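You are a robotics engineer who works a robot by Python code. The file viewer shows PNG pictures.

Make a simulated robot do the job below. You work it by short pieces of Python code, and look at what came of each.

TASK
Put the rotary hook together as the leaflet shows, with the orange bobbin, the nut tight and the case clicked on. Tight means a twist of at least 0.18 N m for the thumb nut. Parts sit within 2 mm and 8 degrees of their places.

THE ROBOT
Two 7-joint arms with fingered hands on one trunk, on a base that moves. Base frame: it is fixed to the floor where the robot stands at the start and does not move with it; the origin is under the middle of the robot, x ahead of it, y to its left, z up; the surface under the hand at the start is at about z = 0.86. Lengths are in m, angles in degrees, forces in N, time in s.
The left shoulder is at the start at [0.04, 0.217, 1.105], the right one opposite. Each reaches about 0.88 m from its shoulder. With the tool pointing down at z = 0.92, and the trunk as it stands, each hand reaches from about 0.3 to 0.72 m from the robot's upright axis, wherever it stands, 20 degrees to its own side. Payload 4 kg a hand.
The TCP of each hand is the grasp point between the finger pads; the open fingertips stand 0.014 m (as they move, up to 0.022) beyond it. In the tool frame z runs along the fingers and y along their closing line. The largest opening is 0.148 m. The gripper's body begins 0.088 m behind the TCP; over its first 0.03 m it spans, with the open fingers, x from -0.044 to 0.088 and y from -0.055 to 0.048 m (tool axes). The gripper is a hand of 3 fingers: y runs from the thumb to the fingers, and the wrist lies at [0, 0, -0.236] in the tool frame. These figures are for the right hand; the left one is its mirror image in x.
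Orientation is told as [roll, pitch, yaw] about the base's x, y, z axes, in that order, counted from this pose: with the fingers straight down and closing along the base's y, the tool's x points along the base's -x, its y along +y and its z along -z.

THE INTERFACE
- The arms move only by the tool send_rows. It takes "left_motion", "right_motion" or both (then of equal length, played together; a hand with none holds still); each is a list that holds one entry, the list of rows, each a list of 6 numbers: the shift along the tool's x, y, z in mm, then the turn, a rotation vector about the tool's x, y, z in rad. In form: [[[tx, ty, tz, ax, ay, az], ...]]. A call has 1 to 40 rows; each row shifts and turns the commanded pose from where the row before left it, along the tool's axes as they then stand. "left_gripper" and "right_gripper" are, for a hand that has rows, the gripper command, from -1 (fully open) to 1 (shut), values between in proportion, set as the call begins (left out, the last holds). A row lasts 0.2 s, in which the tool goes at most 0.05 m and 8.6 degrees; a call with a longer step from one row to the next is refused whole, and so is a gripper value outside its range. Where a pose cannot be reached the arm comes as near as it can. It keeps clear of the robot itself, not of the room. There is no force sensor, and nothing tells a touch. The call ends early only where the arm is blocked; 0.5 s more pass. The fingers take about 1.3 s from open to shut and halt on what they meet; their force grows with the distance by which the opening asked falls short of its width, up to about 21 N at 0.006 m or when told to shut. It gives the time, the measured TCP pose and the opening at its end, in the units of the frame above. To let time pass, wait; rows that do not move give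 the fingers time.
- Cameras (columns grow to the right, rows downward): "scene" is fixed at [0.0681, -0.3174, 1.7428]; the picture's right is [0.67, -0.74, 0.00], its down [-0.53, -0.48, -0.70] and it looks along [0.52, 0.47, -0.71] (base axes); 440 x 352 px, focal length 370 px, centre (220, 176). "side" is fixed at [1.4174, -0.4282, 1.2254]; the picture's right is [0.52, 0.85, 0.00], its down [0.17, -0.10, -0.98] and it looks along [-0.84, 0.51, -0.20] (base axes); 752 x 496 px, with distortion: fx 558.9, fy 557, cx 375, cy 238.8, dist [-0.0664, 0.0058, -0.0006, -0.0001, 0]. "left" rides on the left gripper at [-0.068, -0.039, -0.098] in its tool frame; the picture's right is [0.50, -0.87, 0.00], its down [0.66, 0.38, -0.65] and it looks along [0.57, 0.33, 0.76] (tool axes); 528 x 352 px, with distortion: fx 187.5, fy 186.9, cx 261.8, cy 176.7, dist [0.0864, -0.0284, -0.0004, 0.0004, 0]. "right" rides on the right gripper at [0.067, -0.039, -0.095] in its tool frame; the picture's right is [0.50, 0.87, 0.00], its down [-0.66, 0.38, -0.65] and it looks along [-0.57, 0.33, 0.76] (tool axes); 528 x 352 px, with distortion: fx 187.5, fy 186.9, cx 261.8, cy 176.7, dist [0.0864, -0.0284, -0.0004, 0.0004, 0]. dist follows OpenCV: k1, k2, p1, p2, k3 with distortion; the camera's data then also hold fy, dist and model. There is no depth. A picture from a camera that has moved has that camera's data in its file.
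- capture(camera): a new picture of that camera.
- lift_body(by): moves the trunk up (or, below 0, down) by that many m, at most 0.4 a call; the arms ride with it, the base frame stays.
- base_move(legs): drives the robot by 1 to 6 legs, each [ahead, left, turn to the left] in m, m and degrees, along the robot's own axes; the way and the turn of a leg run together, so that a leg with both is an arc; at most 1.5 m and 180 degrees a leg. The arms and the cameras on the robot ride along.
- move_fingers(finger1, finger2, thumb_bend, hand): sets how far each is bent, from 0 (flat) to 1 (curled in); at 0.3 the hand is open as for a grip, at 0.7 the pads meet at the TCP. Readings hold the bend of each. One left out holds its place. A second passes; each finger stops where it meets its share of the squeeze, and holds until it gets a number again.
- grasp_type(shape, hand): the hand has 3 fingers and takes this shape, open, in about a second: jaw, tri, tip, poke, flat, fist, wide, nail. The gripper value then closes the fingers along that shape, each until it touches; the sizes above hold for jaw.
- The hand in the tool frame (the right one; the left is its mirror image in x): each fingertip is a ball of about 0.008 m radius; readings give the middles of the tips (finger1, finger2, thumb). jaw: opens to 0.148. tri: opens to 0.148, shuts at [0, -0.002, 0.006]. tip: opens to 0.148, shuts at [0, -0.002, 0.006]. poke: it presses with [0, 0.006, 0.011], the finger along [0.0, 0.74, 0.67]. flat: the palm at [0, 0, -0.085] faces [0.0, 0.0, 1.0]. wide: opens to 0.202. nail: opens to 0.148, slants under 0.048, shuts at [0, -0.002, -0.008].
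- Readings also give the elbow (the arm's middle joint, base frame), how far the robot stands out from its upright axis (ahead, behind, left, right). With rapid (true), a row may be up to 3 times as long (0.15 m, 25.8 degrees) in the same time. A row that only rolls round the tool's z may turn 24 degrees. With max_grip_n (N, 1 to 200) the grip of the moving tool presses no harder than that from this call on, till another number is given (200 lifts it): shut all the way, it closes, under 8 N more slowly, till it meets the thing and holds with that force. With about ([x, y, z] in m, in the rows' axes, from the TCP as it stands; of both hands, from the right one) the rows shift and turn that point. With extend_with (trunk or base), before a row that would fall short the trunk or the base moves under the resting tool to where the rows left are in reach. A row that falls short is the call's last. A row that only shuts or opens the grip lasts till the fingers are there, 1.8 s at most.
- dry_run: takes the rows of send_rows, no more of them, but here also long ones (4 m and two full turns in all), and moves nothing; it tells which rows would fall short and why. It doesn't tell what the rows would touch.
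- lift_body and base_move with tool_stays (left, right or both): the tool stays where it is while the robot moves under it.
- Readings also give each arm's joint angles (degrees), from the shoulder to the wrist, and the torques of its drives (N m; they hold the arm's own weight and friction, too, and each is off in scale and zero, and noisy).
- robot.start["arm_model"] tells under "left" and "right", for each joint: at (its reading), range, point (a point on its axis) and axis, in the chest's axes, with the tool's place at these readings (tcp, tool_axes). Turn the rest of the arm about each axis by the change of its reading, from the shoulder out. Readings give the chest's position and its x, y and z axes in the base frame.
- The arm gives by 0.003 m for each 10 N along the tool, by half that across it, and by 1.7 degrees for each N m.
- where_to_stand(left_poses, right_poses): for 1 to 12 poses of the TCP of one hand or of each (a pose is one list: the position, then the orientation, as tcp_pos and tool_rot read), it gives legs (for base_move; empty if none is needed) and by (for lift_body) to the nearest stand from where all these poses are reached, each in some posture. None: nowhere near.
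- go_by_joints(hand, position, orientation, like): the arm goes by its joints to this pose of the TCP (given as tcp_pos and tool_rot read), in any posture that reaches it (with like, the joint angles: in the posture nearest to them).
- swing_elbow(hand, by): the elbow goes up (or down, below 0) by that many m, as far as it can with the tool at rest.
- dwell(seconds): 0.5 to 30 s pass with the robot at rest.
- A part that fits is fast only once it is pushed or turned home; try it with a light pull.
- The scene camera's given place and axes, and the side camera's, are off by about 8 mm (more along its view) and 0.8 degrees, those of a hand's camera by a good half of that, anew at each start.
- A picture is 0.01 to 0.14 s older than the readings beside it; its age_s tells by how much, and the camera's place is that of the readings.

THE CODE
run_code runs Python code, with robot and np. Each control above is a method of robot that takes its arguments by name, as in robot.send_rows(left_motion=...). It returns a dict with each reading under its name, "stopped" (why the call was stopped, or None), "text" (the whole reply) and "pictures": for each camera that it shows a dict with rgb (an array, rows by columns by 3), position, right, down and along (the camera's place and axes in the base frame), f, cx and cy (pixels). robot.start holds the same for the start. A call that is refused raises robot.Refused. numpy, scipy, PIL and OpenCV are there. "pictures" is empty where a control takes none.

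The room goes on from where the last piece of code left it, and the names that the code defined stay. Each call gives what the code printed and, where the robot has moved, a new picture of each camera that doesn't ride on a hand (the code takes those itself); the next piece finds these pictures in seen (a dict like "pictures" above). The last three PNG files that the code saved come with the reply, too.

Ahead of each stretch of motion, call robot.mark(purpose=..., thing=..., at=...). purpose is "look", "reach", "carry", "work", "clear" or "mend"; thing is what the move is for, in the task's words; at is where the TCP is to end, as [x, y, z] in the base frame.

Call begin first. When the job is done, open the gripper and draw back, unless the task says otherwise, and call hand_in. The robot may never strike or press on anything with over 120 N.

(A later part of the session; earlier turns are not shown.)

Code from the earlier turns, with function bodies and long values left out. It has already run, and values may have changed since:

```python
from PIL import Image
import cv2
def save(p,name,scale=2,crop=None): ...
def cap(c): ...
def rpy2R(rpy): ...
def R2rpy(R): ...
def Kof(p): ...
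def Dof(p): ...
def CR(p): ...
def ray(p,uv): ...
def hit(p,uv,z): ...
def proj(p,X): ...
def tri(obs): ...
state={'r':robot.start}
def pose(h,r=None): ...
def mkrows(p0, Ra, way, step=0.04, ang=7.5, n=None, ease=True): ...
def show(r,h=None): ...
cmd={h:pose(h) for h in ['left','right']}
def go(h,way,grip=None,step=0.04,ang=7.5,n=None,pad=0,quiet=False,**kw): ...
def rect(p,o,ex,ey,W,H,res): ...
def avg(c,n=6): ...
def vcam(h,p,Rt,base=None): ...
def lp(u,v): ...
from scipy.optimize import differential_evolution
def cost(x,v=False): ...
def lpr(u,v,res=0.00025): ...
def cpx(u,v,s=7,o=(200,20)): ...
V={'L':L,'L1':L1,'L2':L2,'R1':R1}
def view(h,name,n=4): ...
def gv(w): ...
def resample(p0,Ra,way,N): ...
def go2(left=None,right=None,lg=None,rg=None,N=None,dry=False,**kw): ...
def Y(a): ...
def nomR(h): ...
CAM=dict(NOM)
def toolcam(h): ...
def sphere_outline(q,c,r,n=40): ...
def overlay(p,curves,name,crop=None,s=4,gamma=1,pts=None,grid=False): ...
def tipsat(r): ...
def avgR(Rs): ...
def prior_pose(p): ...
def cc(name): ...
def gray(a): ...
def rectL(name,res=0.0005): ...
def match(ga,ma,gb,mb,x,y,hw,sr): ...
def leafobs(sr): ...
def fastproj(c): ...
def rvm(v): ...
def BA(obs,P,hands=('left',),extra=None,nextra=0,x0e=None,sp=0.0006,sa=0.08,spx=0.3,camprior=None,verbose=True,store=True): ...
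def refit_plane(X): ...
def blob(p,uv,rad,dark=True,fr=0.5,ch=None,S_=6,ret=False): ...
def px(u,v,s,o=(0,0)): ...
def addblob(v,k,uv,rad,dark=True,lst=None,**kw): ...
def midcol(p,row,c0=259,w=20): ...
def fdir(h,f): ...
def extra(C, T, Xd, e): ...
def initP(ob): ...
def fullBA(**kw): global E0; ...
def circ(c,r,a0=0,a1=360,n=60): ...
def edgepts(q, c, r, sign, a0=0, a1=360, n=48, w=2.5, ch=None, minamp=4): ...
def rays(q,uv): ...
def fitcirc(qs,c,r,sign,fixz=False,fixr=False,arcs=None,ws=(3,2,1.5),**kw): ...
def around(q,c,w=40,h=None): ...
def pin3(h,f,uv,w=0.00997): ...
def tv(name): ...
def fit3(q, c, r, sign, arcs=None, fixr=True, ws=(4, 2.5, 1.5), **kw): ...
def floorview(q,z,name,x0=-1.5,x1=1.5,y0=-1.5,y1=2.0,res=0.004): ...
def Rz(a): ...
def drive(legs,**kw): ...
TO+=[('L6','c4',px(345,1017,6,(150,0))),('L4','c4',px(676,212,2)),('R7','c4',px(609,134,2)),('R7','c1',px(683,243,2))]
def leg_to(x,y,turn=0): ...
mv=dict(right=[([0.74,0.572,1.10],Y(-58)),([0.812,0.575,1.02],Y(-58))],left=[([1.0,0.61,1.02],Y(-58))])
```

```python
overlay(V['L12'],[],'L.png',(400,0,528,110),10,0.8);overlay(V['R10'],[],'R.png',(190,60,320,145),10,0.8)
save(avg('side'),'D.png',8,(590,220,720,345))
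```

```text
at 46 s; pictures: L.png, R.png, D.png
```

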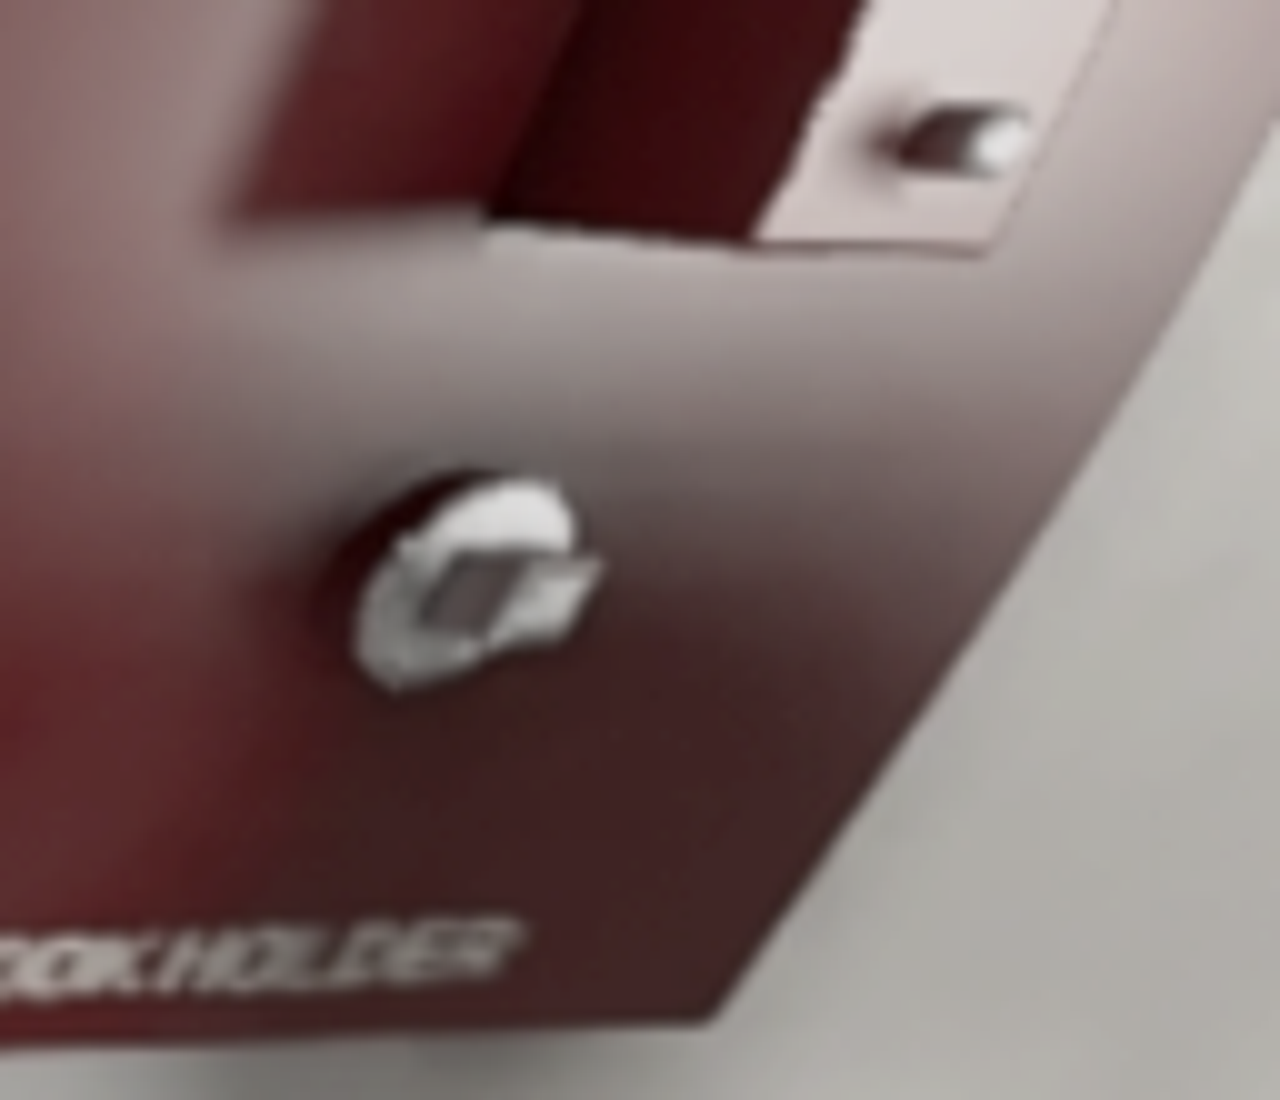

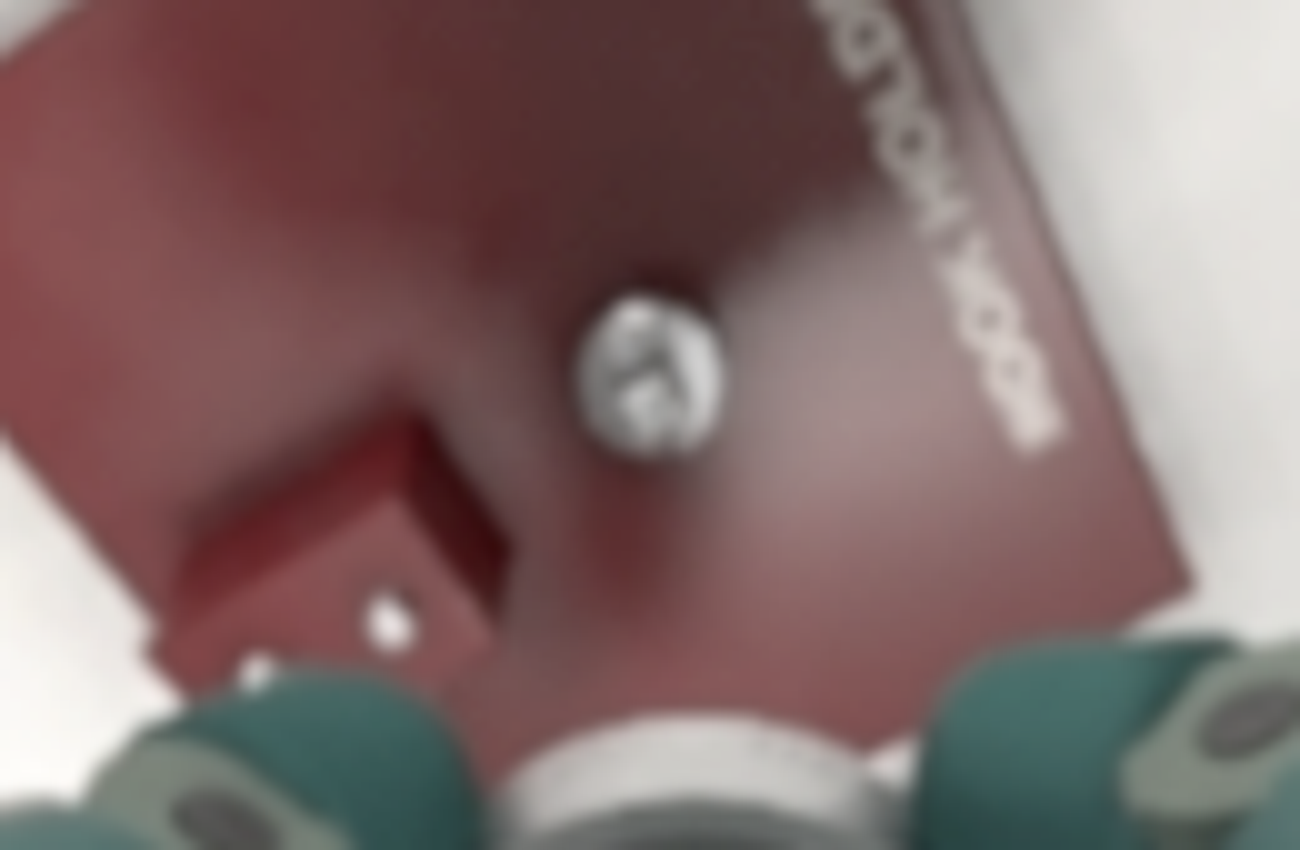

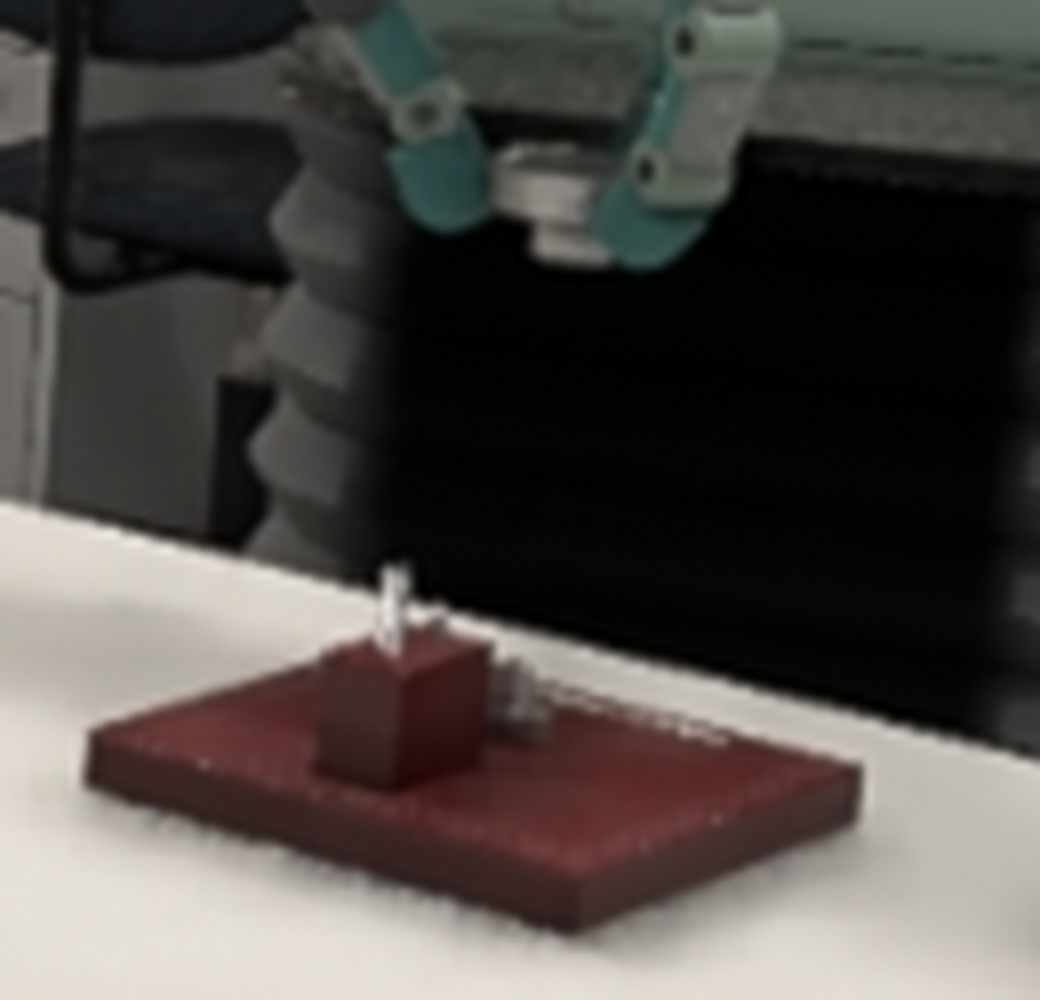

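```python
HO=[]
for k,a_,b_ in [('sh',(566,594),(645,400)),('pin',(997,142),(392,628)),('bk1',(757,240),(497,635)),('bk2',(992,243),(392,497))]:
    HO+=[('L12',k,px(*a_,10,(400,0))),('R10',k,px(*b_,10,(190,60)))]
HO+=[('L12','p1',px(1087,319,3)),('R10','p1',px(1196,590,10,(190,60))),('L12','p2',px(710,1022,10,(400,0))),('R10','p2',px(793,25,3))]
for k in dict.fromkeys(o[1] for o in HO):print(k,tri([(cc(o[0]),o[2]) for o in HO if o[1]==k]))
print(hit(cc('R10'),px(514,241,3),0.874))
maskC=np.zeros((352,528),np.uint8)
for poly in [[(530,375),(840,375),(950,400),(1200,440),(1225,520),(1370,980),(1400,1056),(1060,1056),(1040,570),(920,540),(830,540),(830,960),(715,960),(730,545),(600,495),(485,570),(445,930),(445,1056),(105,1056),(300,470),(420,430)],[(440,1056),(560,990),(780,955),(980,990),(1070,1056)]]:
    cv2.fillPoly(maskC,[(np.array(poly)/3).astype(np.int32)],1)
dtC=cv2.distanceTransform(np.pad(1-maskC,1),cv2.DIST_L2,3)[1:-1,1:-1]
def handpts(h,p,Rt,r=0.025):
    s=1 if h=='right' else -1;pts=[]
    for d in ([s*.866,.5],[-s*.866,.5],[0,-1]):
        for rr,z in [(r,.006),(r+.018,-.015),(.062,-.048),(.035,-.1)]:pts.append([d[0]*rr,d[1]*rr,z])
    pts+=[[0,0,.015],list(CAM[h][0]),[s*.08,-.045,-.12]]
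    return p+np.array(pts)@Rt.T
pL,RL=cmd['left'];pR,RR_=cmd['right'];SH=np.array([0.82,0.576,0.895])
def cost(x,v=False):
    p1=x[:3];R1_=rvm(x[3:6])@RL;p2=x[6:9];R2_=rvm([x[9],x[10],0])@RR_
    q=vcam('left',p1,R1_);A=handpts('left',p1,R1_);B=handpts('right',p2,R2_);c=0
    dmin=np.linalg.norm(A[:,None]-B[None],axis=2).min();c+=max(0,0.075-dmin)*300
    B0=handpts('right',SH+[0,0,.02],RR_);c+=max(0,0.07-np.linalg.norm(A[:,None]-B0[None],axis=2).min())*300
    c+=max(0,0.905-A[:,2].min())*300+max(0,0.97-B[:,2].min())*300
    c+=max(0,0.06-np.linalg.norm(A-np.array([0.823,0.52,0.92]),axis=1).min())*300
    hub=p2+R2_@[0,0.003,0.0205];vv=q['position']-hub;ca=vv@R2_[:,2]/np.linalg.norm(vv);c+=max(0,0.62-ca)*30
    for X,E,rad,wt in [(hub,R2_,13,1),(SH,np.eye(3),15,0.3)]:
        cam=(np.array([X,X+E[:,0]*.001,X+E[:,1]*.001])-q['position'])@CR(q)
        if cam[0,2]<0.02 or np.hypot(*cam[0,:2])/cam[0,2]>1.7:c+=20+np.hypot(*cam[0,:2])*10-cam[0,2]*10;continue
        uv=fastproj(cam);sv=np.linalg.svd(uv[1:]-uv[0],compute_uv=False);u,w=uv[0]
        d=dtC[int(w),int(u)] if 0<=u<528 and 0<=w<352 else -min(50,max(-u,u-528,-w,w-352))
        c+=max(0,rad*sv.mean()-d)*0.2+wt*2/max(sv[-1],.1)
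        if v:print(uv[0],sv,d,ca,dmin)
    return c+np.linalg.norm(x[3:6])*0.7+np.linalg.norm(x[9:])*1.2+np.linalg.norm(p2-pR)*6+np.linalg.norm(p1-pL)*2
res=differential_evolution(cost,[(.88,1.08),(.45,.7),(.9,1.05),(-.9,.9),(-.9,.9),(-1.6,1.6),(.78,.88),(.53,.62),(.99,1.12),(-.9,.9),(-1.1,.3)],seed=2,maxiter=150,popsize=10)
x=res.x;print(x,cost(x,True));RLn=rvm(x[3:6])@RL;RRn=rvm([x[9],x[10],0])@RR_;print(R2rpy(RLn),R2rpy(RRn))
mv=dict(left=[(x[:3].copy(),RLn)],right=[(x[6:9].copy(),RRn)]);go2(**mv,dry=True)
```

```text
sh (array([0.8093, 0.5697, 0.8957]), [array([ 0.3, -0.4]), array([ 0.3, -0.1])])
pin (array([0.8125, 0.5341, 0.9157]), [array([ 0.8, -0.8]), array([ 0.5, -0.1])])
bk1 (array([0.8216, 0.542 , 0.9082]), [array([ 0.3, -0.3]), array([ 0.2, -0. ])])
bk2 (array([0.8014, 0.5408, 0.9088]), [array([ 0.8, -0.7]), array([ 0.5, -0.1])])
p1 (array([0.8726, 0.6215, 0.8779]), [array([ 0.1, -0.2]), array([ 0.2, -0. ])])
p2 (array([0.7453, 0.6164, 0.8775]), [array([ 0.5, -0.5]), array([ 0.6, -0.2])])
[0.7502 0.487  0.874 ]
[482.1816 308.3006] [2.4606 2.1269] 30.0193 0.644573376960565 0.08137576479080987
[438.2871  66.8019] [1.8275 0.8255] 63.98506 0.644573376960565 0.08137576479080987
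[ 0.9692  0.5989  0.9851  0.2837  0.0357  0.0564  0.8535  0.5973  1.0717 -0.0988 -0.8854] 3.4558642254456133
[  7.4631  14.6266 -53.7873] [ 44.1215 -28.8585 -69.9059]
7 every row is in reach
left fingertips at the last pose, as now bent (base frame): [[0.993, 0.59, 0.976], [0.969, 0.62, 0.986], [0.953, 0.587, 0.976]]
right fingertips at the last pose, as now bent (base frame): [[0.858, 0.623, 1.065], [0.873, 0.584, 1.087], [0.845, 0.582, 1.052]]
at 46 s; pictures: scene, side
```

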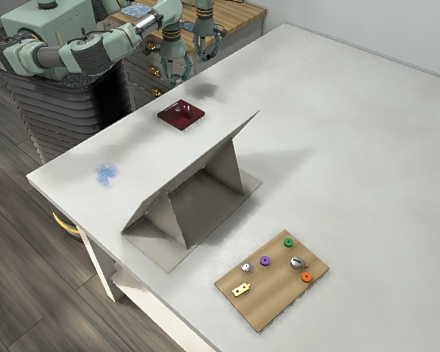

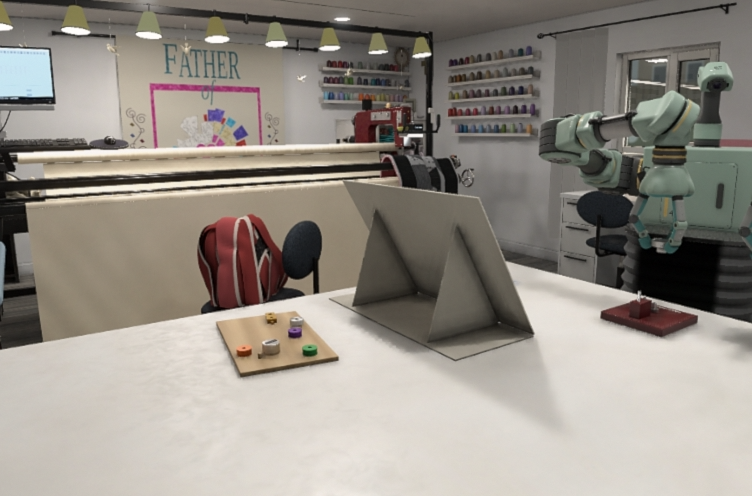

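```python
robot.mark(purpose='look',thing="hook's socket",at=list(map(float,x[6:9])))
r=go2(**mv,N=9)
view('left','L13');view('right','R11')
save(V['L13'],'L.png',3);overlay(V['L13'],[],'A.png',(400,235,528,352),9,0.7)
```

```text
left [0.9705, 0.5975, 0.9847] [7.2, 14.8, -53.9] w 0.0301 j [108.5, 19.6, -107.2, 65.0, -106.4, 127.1, -77.6] el [1.0573, 0.8066, 1.215]
right [0.8547, 0.597, 1.0722] [44.1, -28.5, -70.1] w 0.0366 j [80.6, 24.6, -54.3, 114.8, -131.7, 89.8, 137.9] el [0.442, 0.5715, 1.0731]
t 49.0 stopped None base [0.6292, 1.0514, -69.2] chest [0.6312, 1.0446, 1.1099]
L13 cam in tool [-0.0664 -0.0381 -0.0963] tcp-cmd [ 0.0013 -0.0014 -0.0004]
R11 cam in tool [ 0.0659 -0.0388 -0.0962] tcp-cmd [ 0.0012 -0.0003  0.0005]
at 49 s; pictures: scene, side, L.png, A.png
```

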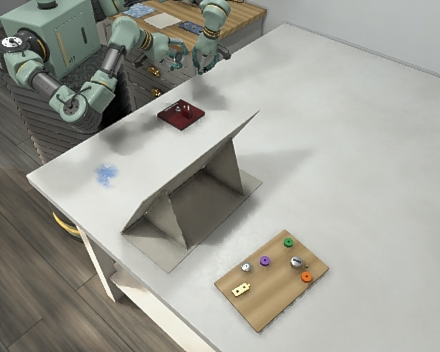

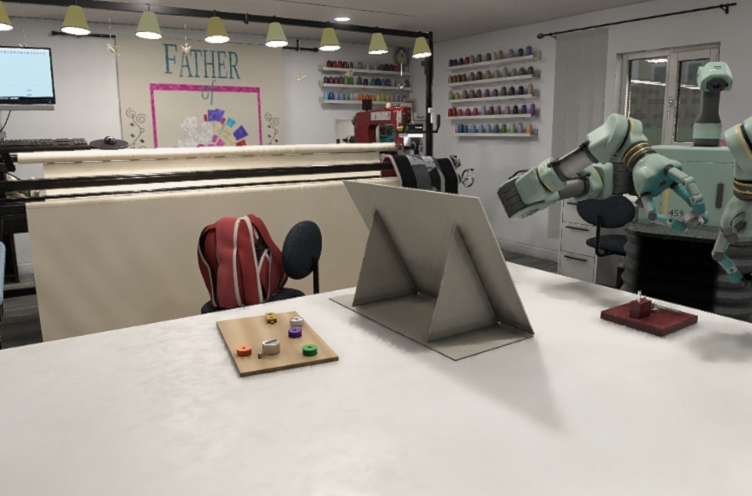

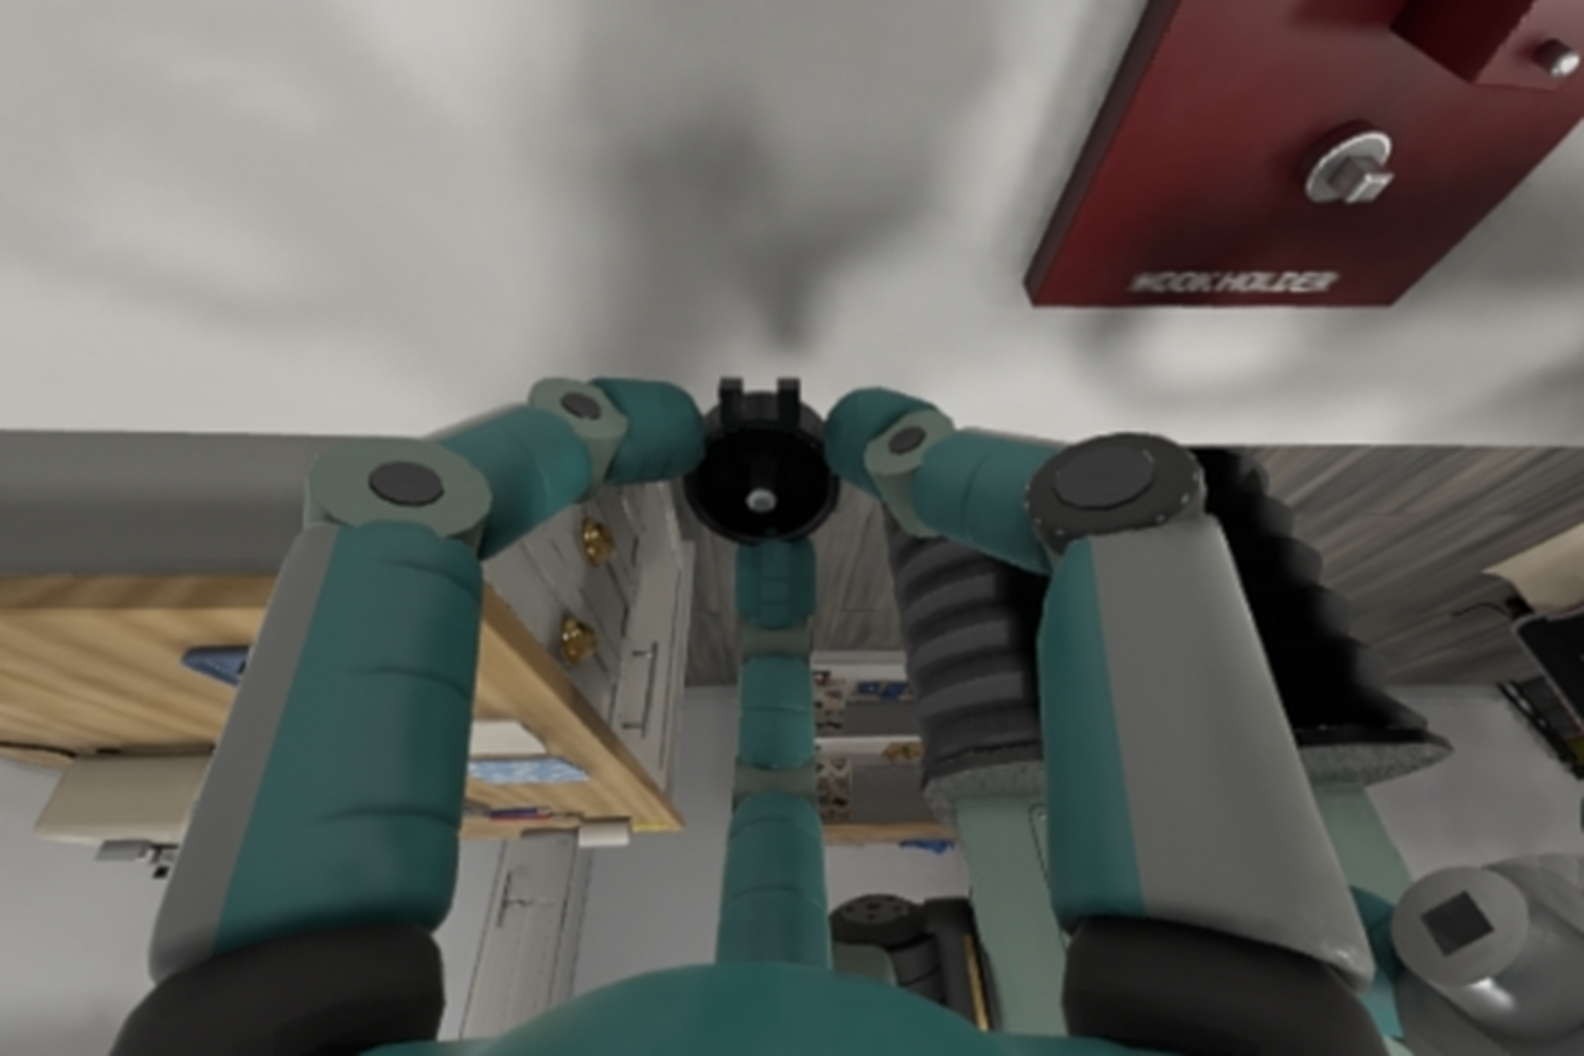

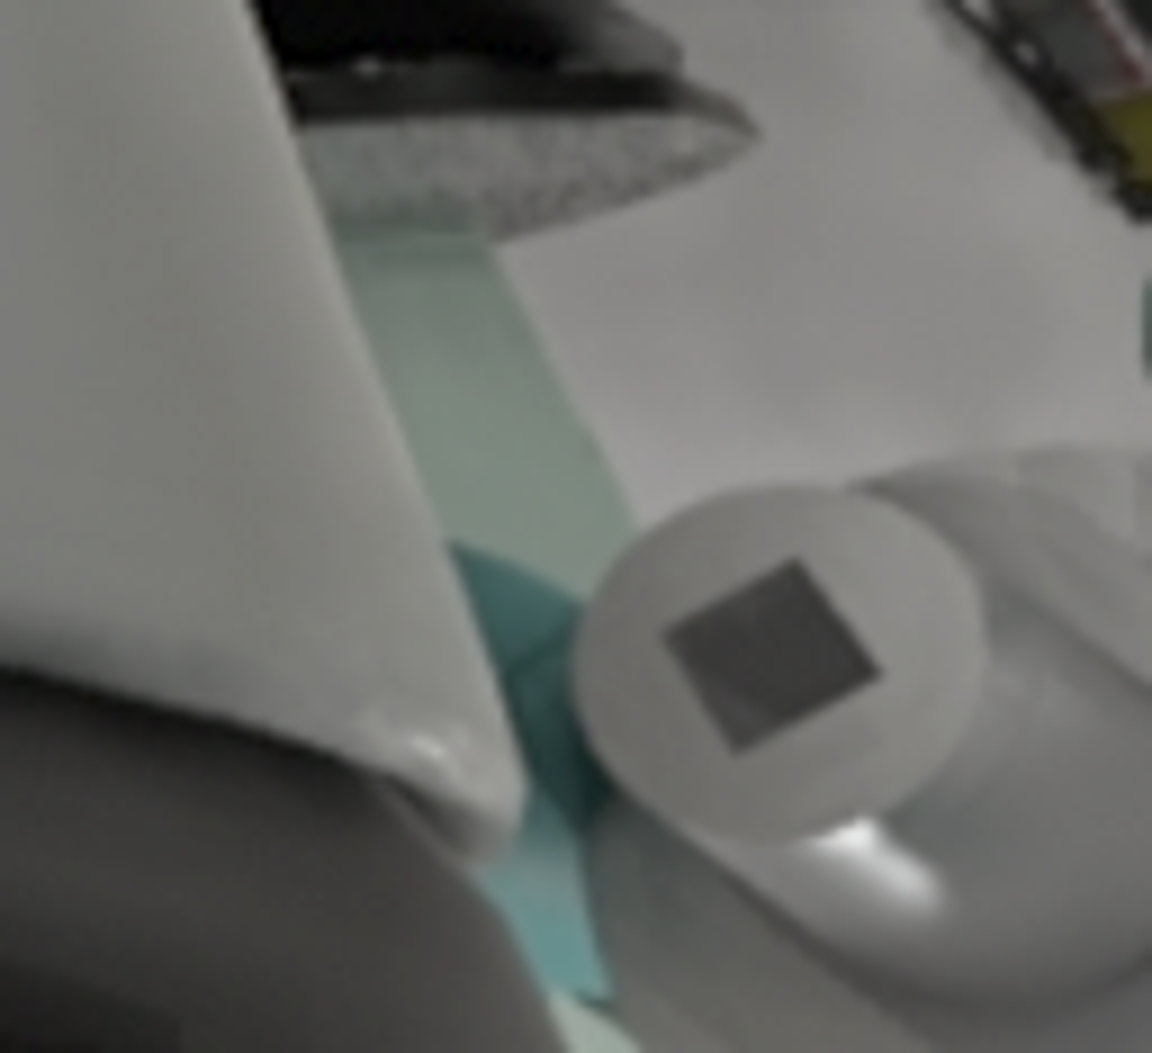

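```python
q=cc('L13');pR_,RRm=prior_pose(V['R11'])
qt=dict(q,position=RRm.T@(q['position']-pR_),right=RRm.T@q['right'],down=RRm.T@q['down'],along=RRm.T@q['along'])
cs=[px(*u,9,(400,235)) for u in [(660,634),(799,554),(884,673),(738,759)]]
for z in (0.018,0.0205,0.023):
    Q=np.array([hit(qt,u,z) for u in cs]);E=np.roll(Q,-1,0)-Q
    print(z,Q.mean(0)*1e3,np.linalg.norm(E,axis=1)*1e3,np.degrees(np.arctan2(E[:,1],E[:,0]))%90)
    ring=np.array([hit(qt,px(*u,9,(400,235)),z) for u in [(574,670),(640,530),(800,484),(930,530),(988,650),(900,795),(760,845),(640,800)]])
    print('  hub',np.linalg.norm(ring-Q.mean(0),axis=1)*1e3)
ims=[]
for n in ('R6','R10','R11'):
    o=fit3(tv(n),np.array([0,0.003,-0.0005]),0.0215,1 if n=='R6' else 0,ch=[0,0,1],ws=(2,1.5));print(n,o[:3]);ims.append(overlay(V[n],[o[3]],None,(215,115,305,200),6))
Image.fromarray(np.hstack(ims)).save('A.png')
overlay(V['L13'],[],'L.png',(420,0,528,80),12,0.8)
```

```text
0.018 [ 4.7537  1.5115 18.    ] [7.9114 7.5644 7.857  7.7609] [70.9974 67.8944 72.453  68.3939]
  hub [9.6259 9.7603 9.6195 9.6654 9.5584 9.2127 9.7824 9.8225]
0.0205 [ 1.802   1.6309 20.5   ] [7.7057 7.3677 7.6527 7.5591] [70.9974 67.8944 72.453  68.3939]
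  hub [9.3755 9.5064 9.3693 9.414  9.3097 8.9731 9.5279 9.567 ]
0.023 [-1.1496  1.7503 23.    ] [7.4999 7.1709 7.4483 7.3572] [70.9974 67.8944 72.453  68.3939]
  hub [9.1252 9.2525 9.1191 9.1626 9.0611 8.7334 9.2735 9.3115]
R6 (array([-0.2419,  3.7282, -0.5373]), array([ 0.6083, -0.6362]), np.float64(0.09766881588831242))
R10 (array([-1.8422,  2.815 ,  0.4618]), array([-0.1563,  0.395 ]), np.float64(0.13380619680195177))
R11 (array([-1.2693,  2.9062, -0.6789]), array([-0.2328,  1.1992]), np.float64(0.10465110989522082))
at 49 s; pictures: A.png, L.png
```

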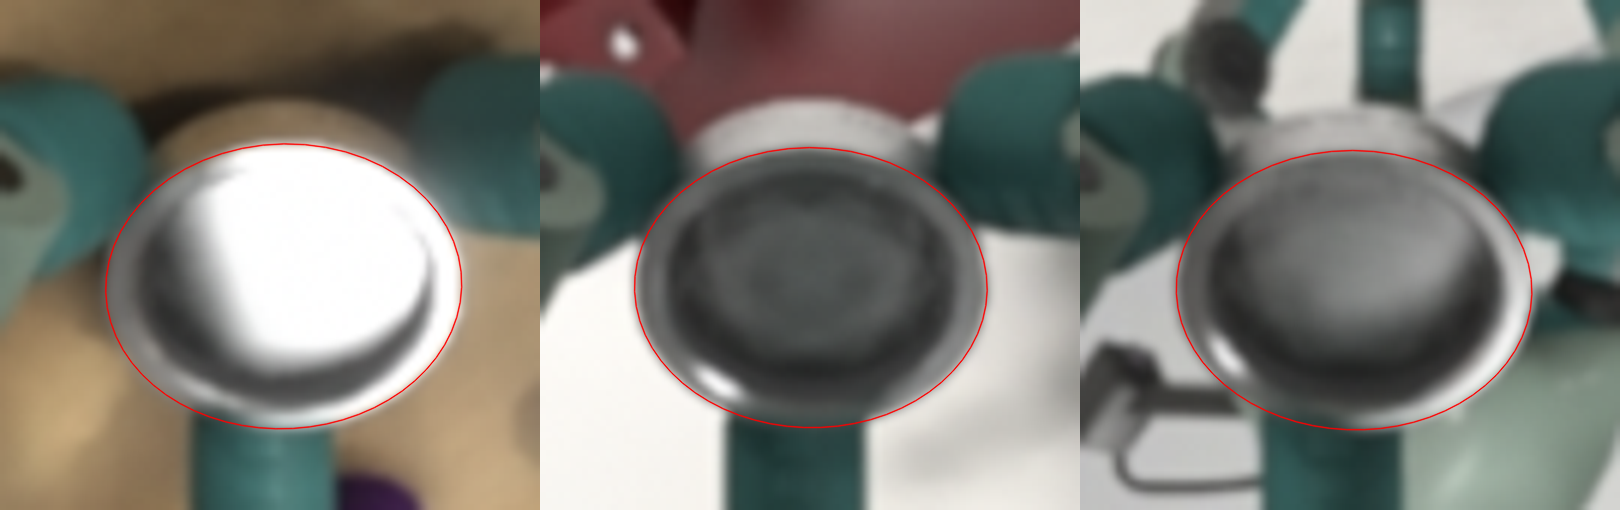

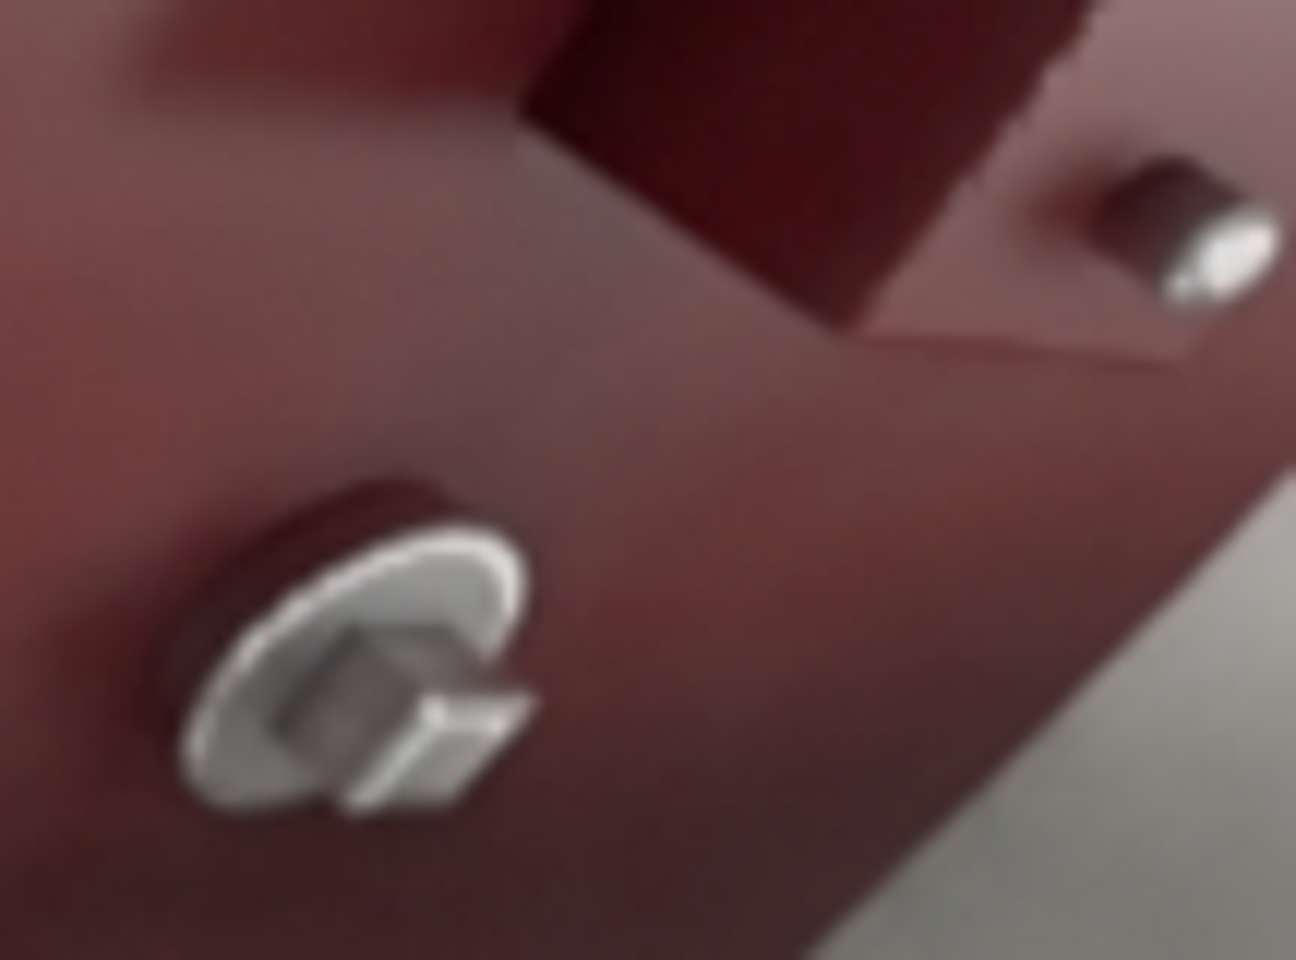

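```python
HO+=[('L13',k,px(*u,12,(420,0))) for k,u in [('sh',(455,752)),('pin',(1230,252)),('bk1',(845,333)),('bk2',(1183,358))]]+[('L13','p1',px(1035,305,3)),('L13','p2',px(1393,305,3))]
TO+=HO
import io,contextlib
def qBA(keys):
    f=io.StringIO()
    with contextlib.redirect_stdout(f):X=fullBA()
    for l in f.getvalue().splitlines():
        if 'cam' in l or l.split()[0] in keys:print(l)
    return X
XD=qBA(['L12','L13','R10','sh','pin','bk1','bk2','p1','p2'])
q=cc('L13');Q=np.array([hit(q,px(*u,12,(420,0)),XD['sh'][2]-0.001) for u in [(335,815),(425,695),(543,695),(452,810)]]);E=np.roll(Q,-1,0)-Q
print(Q.mean(0),np.linalg.norm(E,axis=1)*1e3,np.degrees(np.arctan2(E[:,1],E[:,0]))%90)
d_=XD['p1']-XD['p2'];print(np.degrees(np.arctan2(d_[1],d_[0])))
x,rms,E=fitcirc([cc('L12'),cc('L13'),cc('R10')],XD['sh']-[0,0,.009],0.009,1,ch=[0,0.5,0.5],ws=(2,1.5));print('collar',x,rms)
psi=72.3
tgt=np.r_[XD['sh'][:2],0]-Y(psi)@np.array([0,0.0028,0])
mv=dict(right=[(tgt+[0.004,0.003,1.0],Y(55)),(tgt+[0,0,0.965],Y(psi))]);go2(**mv,dry=True);print(tgt)
```

```text
left cam [ 5.13 -0.47  0.91  0.22  0.11  0.35] sd [0.37 0.34 0.87 0.09 0.08 0.08]
right cam [  4.3   -0.43 -14.61  -0.58  -0.    -0.44] sd [0.47 0.41 0.91 0.13 0.13 0.1 ]
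L12 6 rms 0.31 max 0.55 dpos [-0.   0.1  0.3] drot [-0.01  0.03  0.03] fit-cmd [ 2.2 -0.8 -1.1]
L13 6 rms 0.30 max 0.68 dpos [-0.2 -0.4 -0.2] drot [ 0.01 -0.02 -0.03] fit-cmd [ 1.  -0.7 -1.1]
R10 6 rms 0.10 max 0.19 dpos [ 0.2  0.4 -0.1] drot [ 0.01 -0.    0.01] fit-cmd [ 0.7 -1.3 -0.5]
sh [0.8094 0.5702 0.8964]
pin [0.8124 0.5343 0.9161]
bk1 [0.8217 0.5423 0.9089]
bk2 [0.8014 0.541  0.9093]
p1 [0.8726 0.6216 0.8781]
p2 [0.7452 0.6162 0.8782]
[0.8096 0.571  0.8954] [7.7572 7.9309 7.4722 7.858 ] [8.2079 3.5858 7.7859 5.6268]
2.400735448634591
collar [0.8104 0.5699 0.8865 0.0089] 0.16441648571006398
19 every row is in reach
right fingertips at the last pose, as now bent (base frame): [[0.792, 0.549, 0.96], [0.808, 0.595, 0.96], [0.836, 0.561, 0.959]]
[0.8121 0.5693 0.    ]
at 49 s; pictures: scene, side
```

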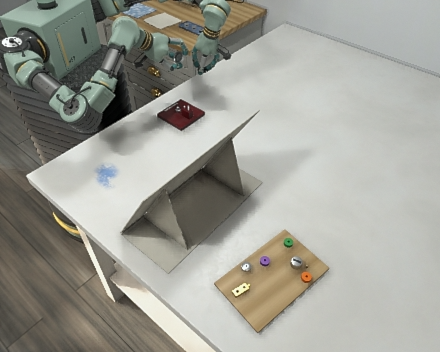

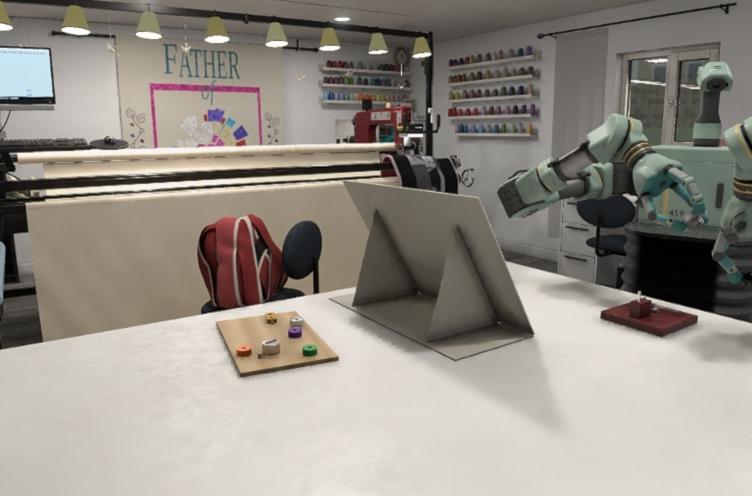

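```python
robot.mark(purpose='carry',thing='hook',at=[0.812,0.569,0.907])
r=go2(**mv)
view('left','L14');view('right','R12')
q=cc('R12')
overlay(q,[proj(q,XD[k]) for k in ['sh','pin','bk1','bk2']],'R.png',(205,30,315,200),7,0.8);overlay(V['L14'],[],'L.png',(390,0,528,200),6,0.8)
```

```text
left [0.9713, 0.5971, 0.9854] [7.1, 14.8, -53.9] w 0.0296 j [108.5, 19.5, -107.3, 64.8, -106.4, 127.2, -77.8] el [1.0539, 0.8062, 1.2141]
right [0.8142, 0.5685, 0.9649] [0.1, -0.2, 72.1] w 0.0361 j [105.4, 10.5, -96.6, 82.8, -108.7, 107.0, -14.3] el [0.5305, 0.5919, 1.2048]
t 53.7 stopped None base [0.6292, 1.0514, -69.2] chest [0.6317, 1.0445, 1.1099]
L14 cam in tool [-0.0675 -0.0398 -0.0968] tcp-cmd [ 0.0021 -0.0018  0.0003]
R12 cam in tool [ 0.0684 -0.0376 -0.0954] tcp-cmd [ 0.0021 -0.0008 -0.0001]
at 54 s; pictures: scene, side, R.png, L.png
```

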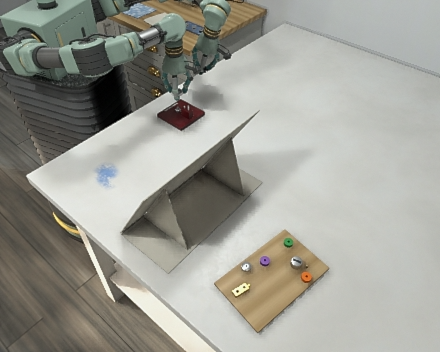

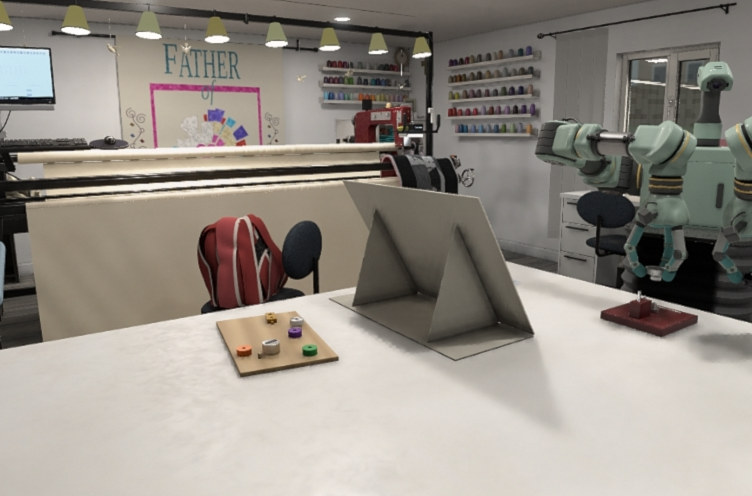

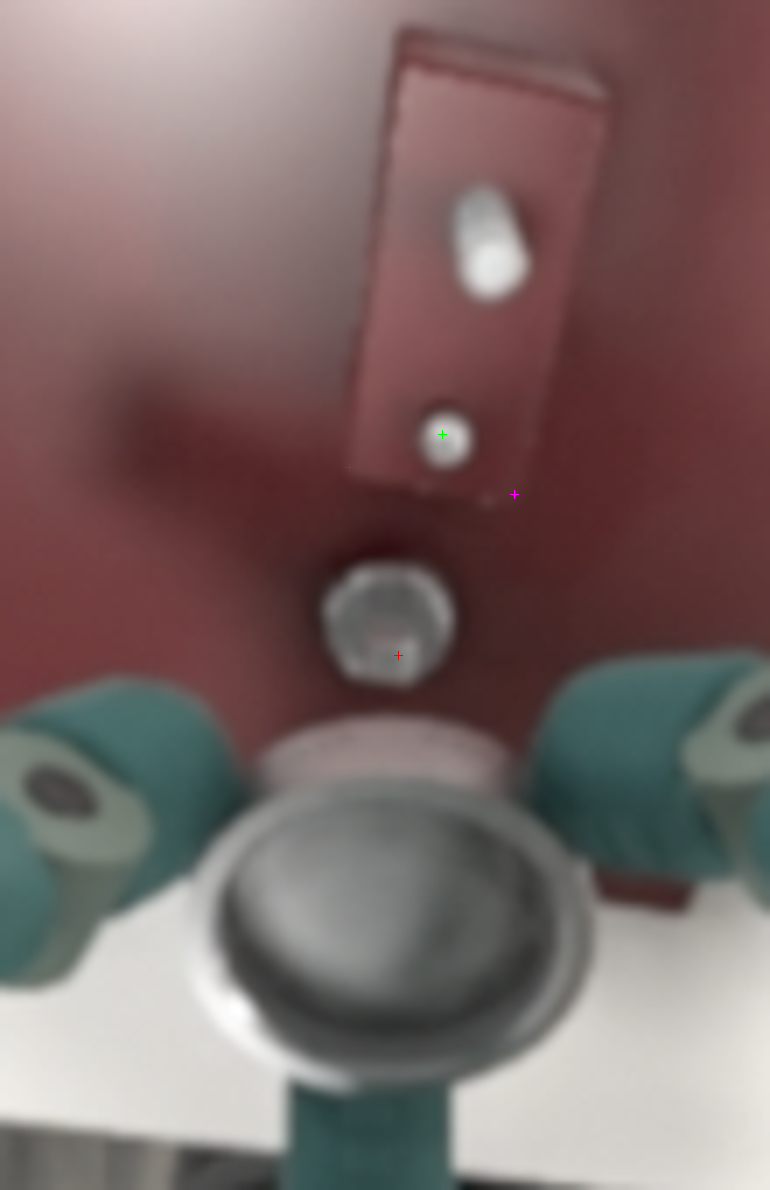

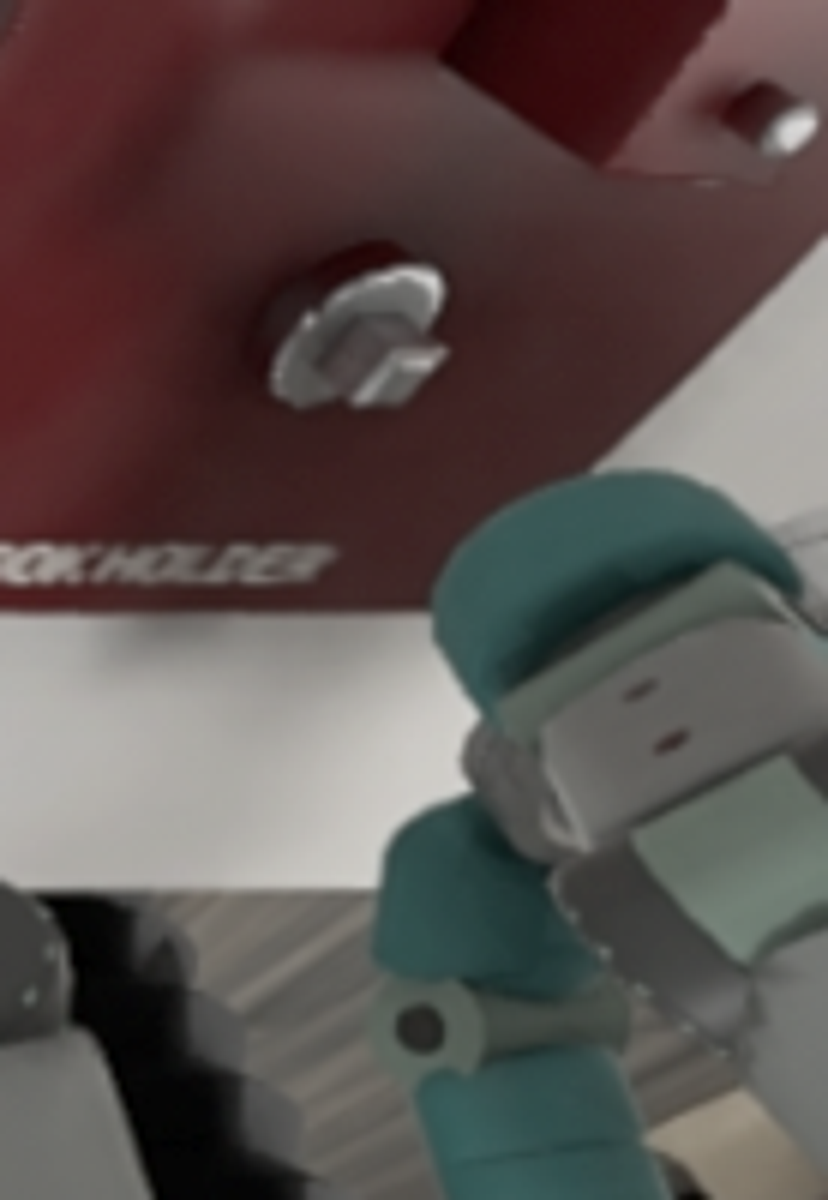

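```python
TO+=[('R12',k,px(*u,7,(205,30))) for k,u in [('pin',(447,440)),('bk1',(349,471)),('bk2',(521,498))]]
TO+=[('R12','p2',px(690,910,7,(205,30)))]
XD=qBA(['L12','L13','R10','R12','sh','pin','bk1','bk2','p1','p2'])
xc,rms,E=fitcirc([cc('L12'),cc('L13'),cc('R10'),cc('R12')],np.array([0.8104,0.5699,0.8865]),0.009,1,ch=[0,0.5,0.5],ws=(2,1.5));print('collar',xc,rms)
for n in ['L12','L13','R10','R12']:print(n,fitcirc([cc(n)],xc[:3],0.009,1,fixz=True,ch=[0,0.5,0.5],ws=(2,1.5))[:2])
q=cc('R12');print('far',hit(q,px(400,66,7,(205,30)),0.909),hit(q,px(607,105,7,(205,30)),0.909),'stud',[hit(q,px(492,268,7,(205,30)),z) for z in (.925,.93,.935)])
for n in ('R6','R10','R11','R12'):
    print(n,[fitcirc([tv(n)],np.array([-0.001,0.003,z]),0.0215,1 if n=='R6' else 0,fixz=True,ch=[0,0,1],ws=(2,1.5))[0]*1e3 for z in (-0.0005,0.0005)])
print(V['R12']['fit'][0],R2rpy(V['R12']['fit'][1]),V['R12']['tips'])
def ortho(n,c,z,half=0.02,res=0.0001,gamma=0.8):
    q=cc(n) if isinstance(n,str) else n
    im=rect(q,np.array([c[0]-half,c[1]-half,z]),np.array([1.,0,0]),np.array([0,1.,0]),2*half-1e-9,2*half,res)
    im=(255*(im/255.)**gamma).astype(np.uint8);m=int(round(half/res));cv2.drawMarker(im,(m,m),(255,0,0),cv2.MARKER_CROSS,14,1);return im[:2*m-1,:2*m-1]
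Image.fromarray(np.vstack([np.hstack([ortho(n,xc,z,0.015,0.00008) for n in ['L12','L13','R10','R12']]) for z in (0.8865,0.8955)])).save('A.png')
```

```text
left cam [ 5.08 -0.52  0.95  0.22  0.11  0.35] sd [0.37 0.33 0.86 0.09 0.08 0.08]
right cam [  4.45  -0.43 -14.61  -0.55  -0.03  -0.42] sd [0.46 0.39 0.91 0.12 0.13 0.09]
L12 6 rms 0.31 max 0.48 dpos [-0.1  0.1  0.3] drot [-0.02  0.04  0.03] fit-cmd [ 2.1 -0.7 -1.1]
L13 6 rms 0.27 max 0.59 dpos [-0.3 -0.3 -0.2] drot [-0.   -0.03 -0.02] fit-cmd [ 0.9 -0.6 -1.1]
R10 6 rms 0.19 max 0.50 dpos [ 0.1  0.4 -0. ] drot [0.01 0.01 0.03] fit-cmd [ 0.6 -1.2 -0.4]
R12 4 rms 0.20 max 0.33 dpos [ 0.4 -0.2 -0.1] drot [ 0.01 -0.01 -0.03] fit-cmd [ 1.5 -1.5 -0. ]
sh [0.8092 0.5702 0.8963]
pin [0.8122 0.5343 0.9161]
bk1 [0.8218 0.5423 0.9092]
bk2 [0.8011 0.541  0.9092]
p1 [0.8724 0.6216 0.878 ]
p2 [0.7449 0.6162 0.878 ]
collar [0.8108 0.5703 0.8858 0.0092] 0.2271531326043118
L12 (array([0.811 , 0.5709, 0.8858, 0.0088]), np.float64(0.12868931147723556))
L13 (array([0.8109, 0.5705, 0.8858, 0.009 ]), np.float64(0.0935722015117781))
R10 (array([0.8103, 0.5697, 0.8858, 0.0089]), np.float64(0.17072238931546538))
R12 (array([0.8112, 0.5705, 0.8858, 0.0095]), np.float64(0.10393732417637438))
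far [0.8243 0.5039 0.909 ] [0.8032 0.5025 0.909 ] stud [array([0.8126, 0.5155, 0.925 ]), array([0.8132, 0.5145, 0.93  ]), array([0.8137, 0.5136, 0.935 ])]
R6 [array([-0.2305,  3.6711, -0.5   , 21.5634]), array([-0.9027,  4.0806,  0.5   , 21.7725])]
R10 [array([-1.1442,  2.4605, -0.5   , 21.3209]), array([-1.7934,  2.8292,  0.5   , 21.5226])]
R11 [array([-1.3523,  3.0078, -0.5   , 21.4695]), array([-2.0158,  3.3978,  0.5   , 21.6678])]
R12 [array([-1.3753,  2.8286, -0.5   , 21.3257]), array([-2.0139,  3.2301,  0.5   , 21.5449])]
[0.8136 0.5678 0.965 ] [ 0.0941 -0.212  72.1328] [[ 0.0235  0.0133  0.0049]
 [-0.0232  0.0132  0.0054]
 [-0.0002 -0.0235  0.0057]]
at 54 s; pictures: A.png
```

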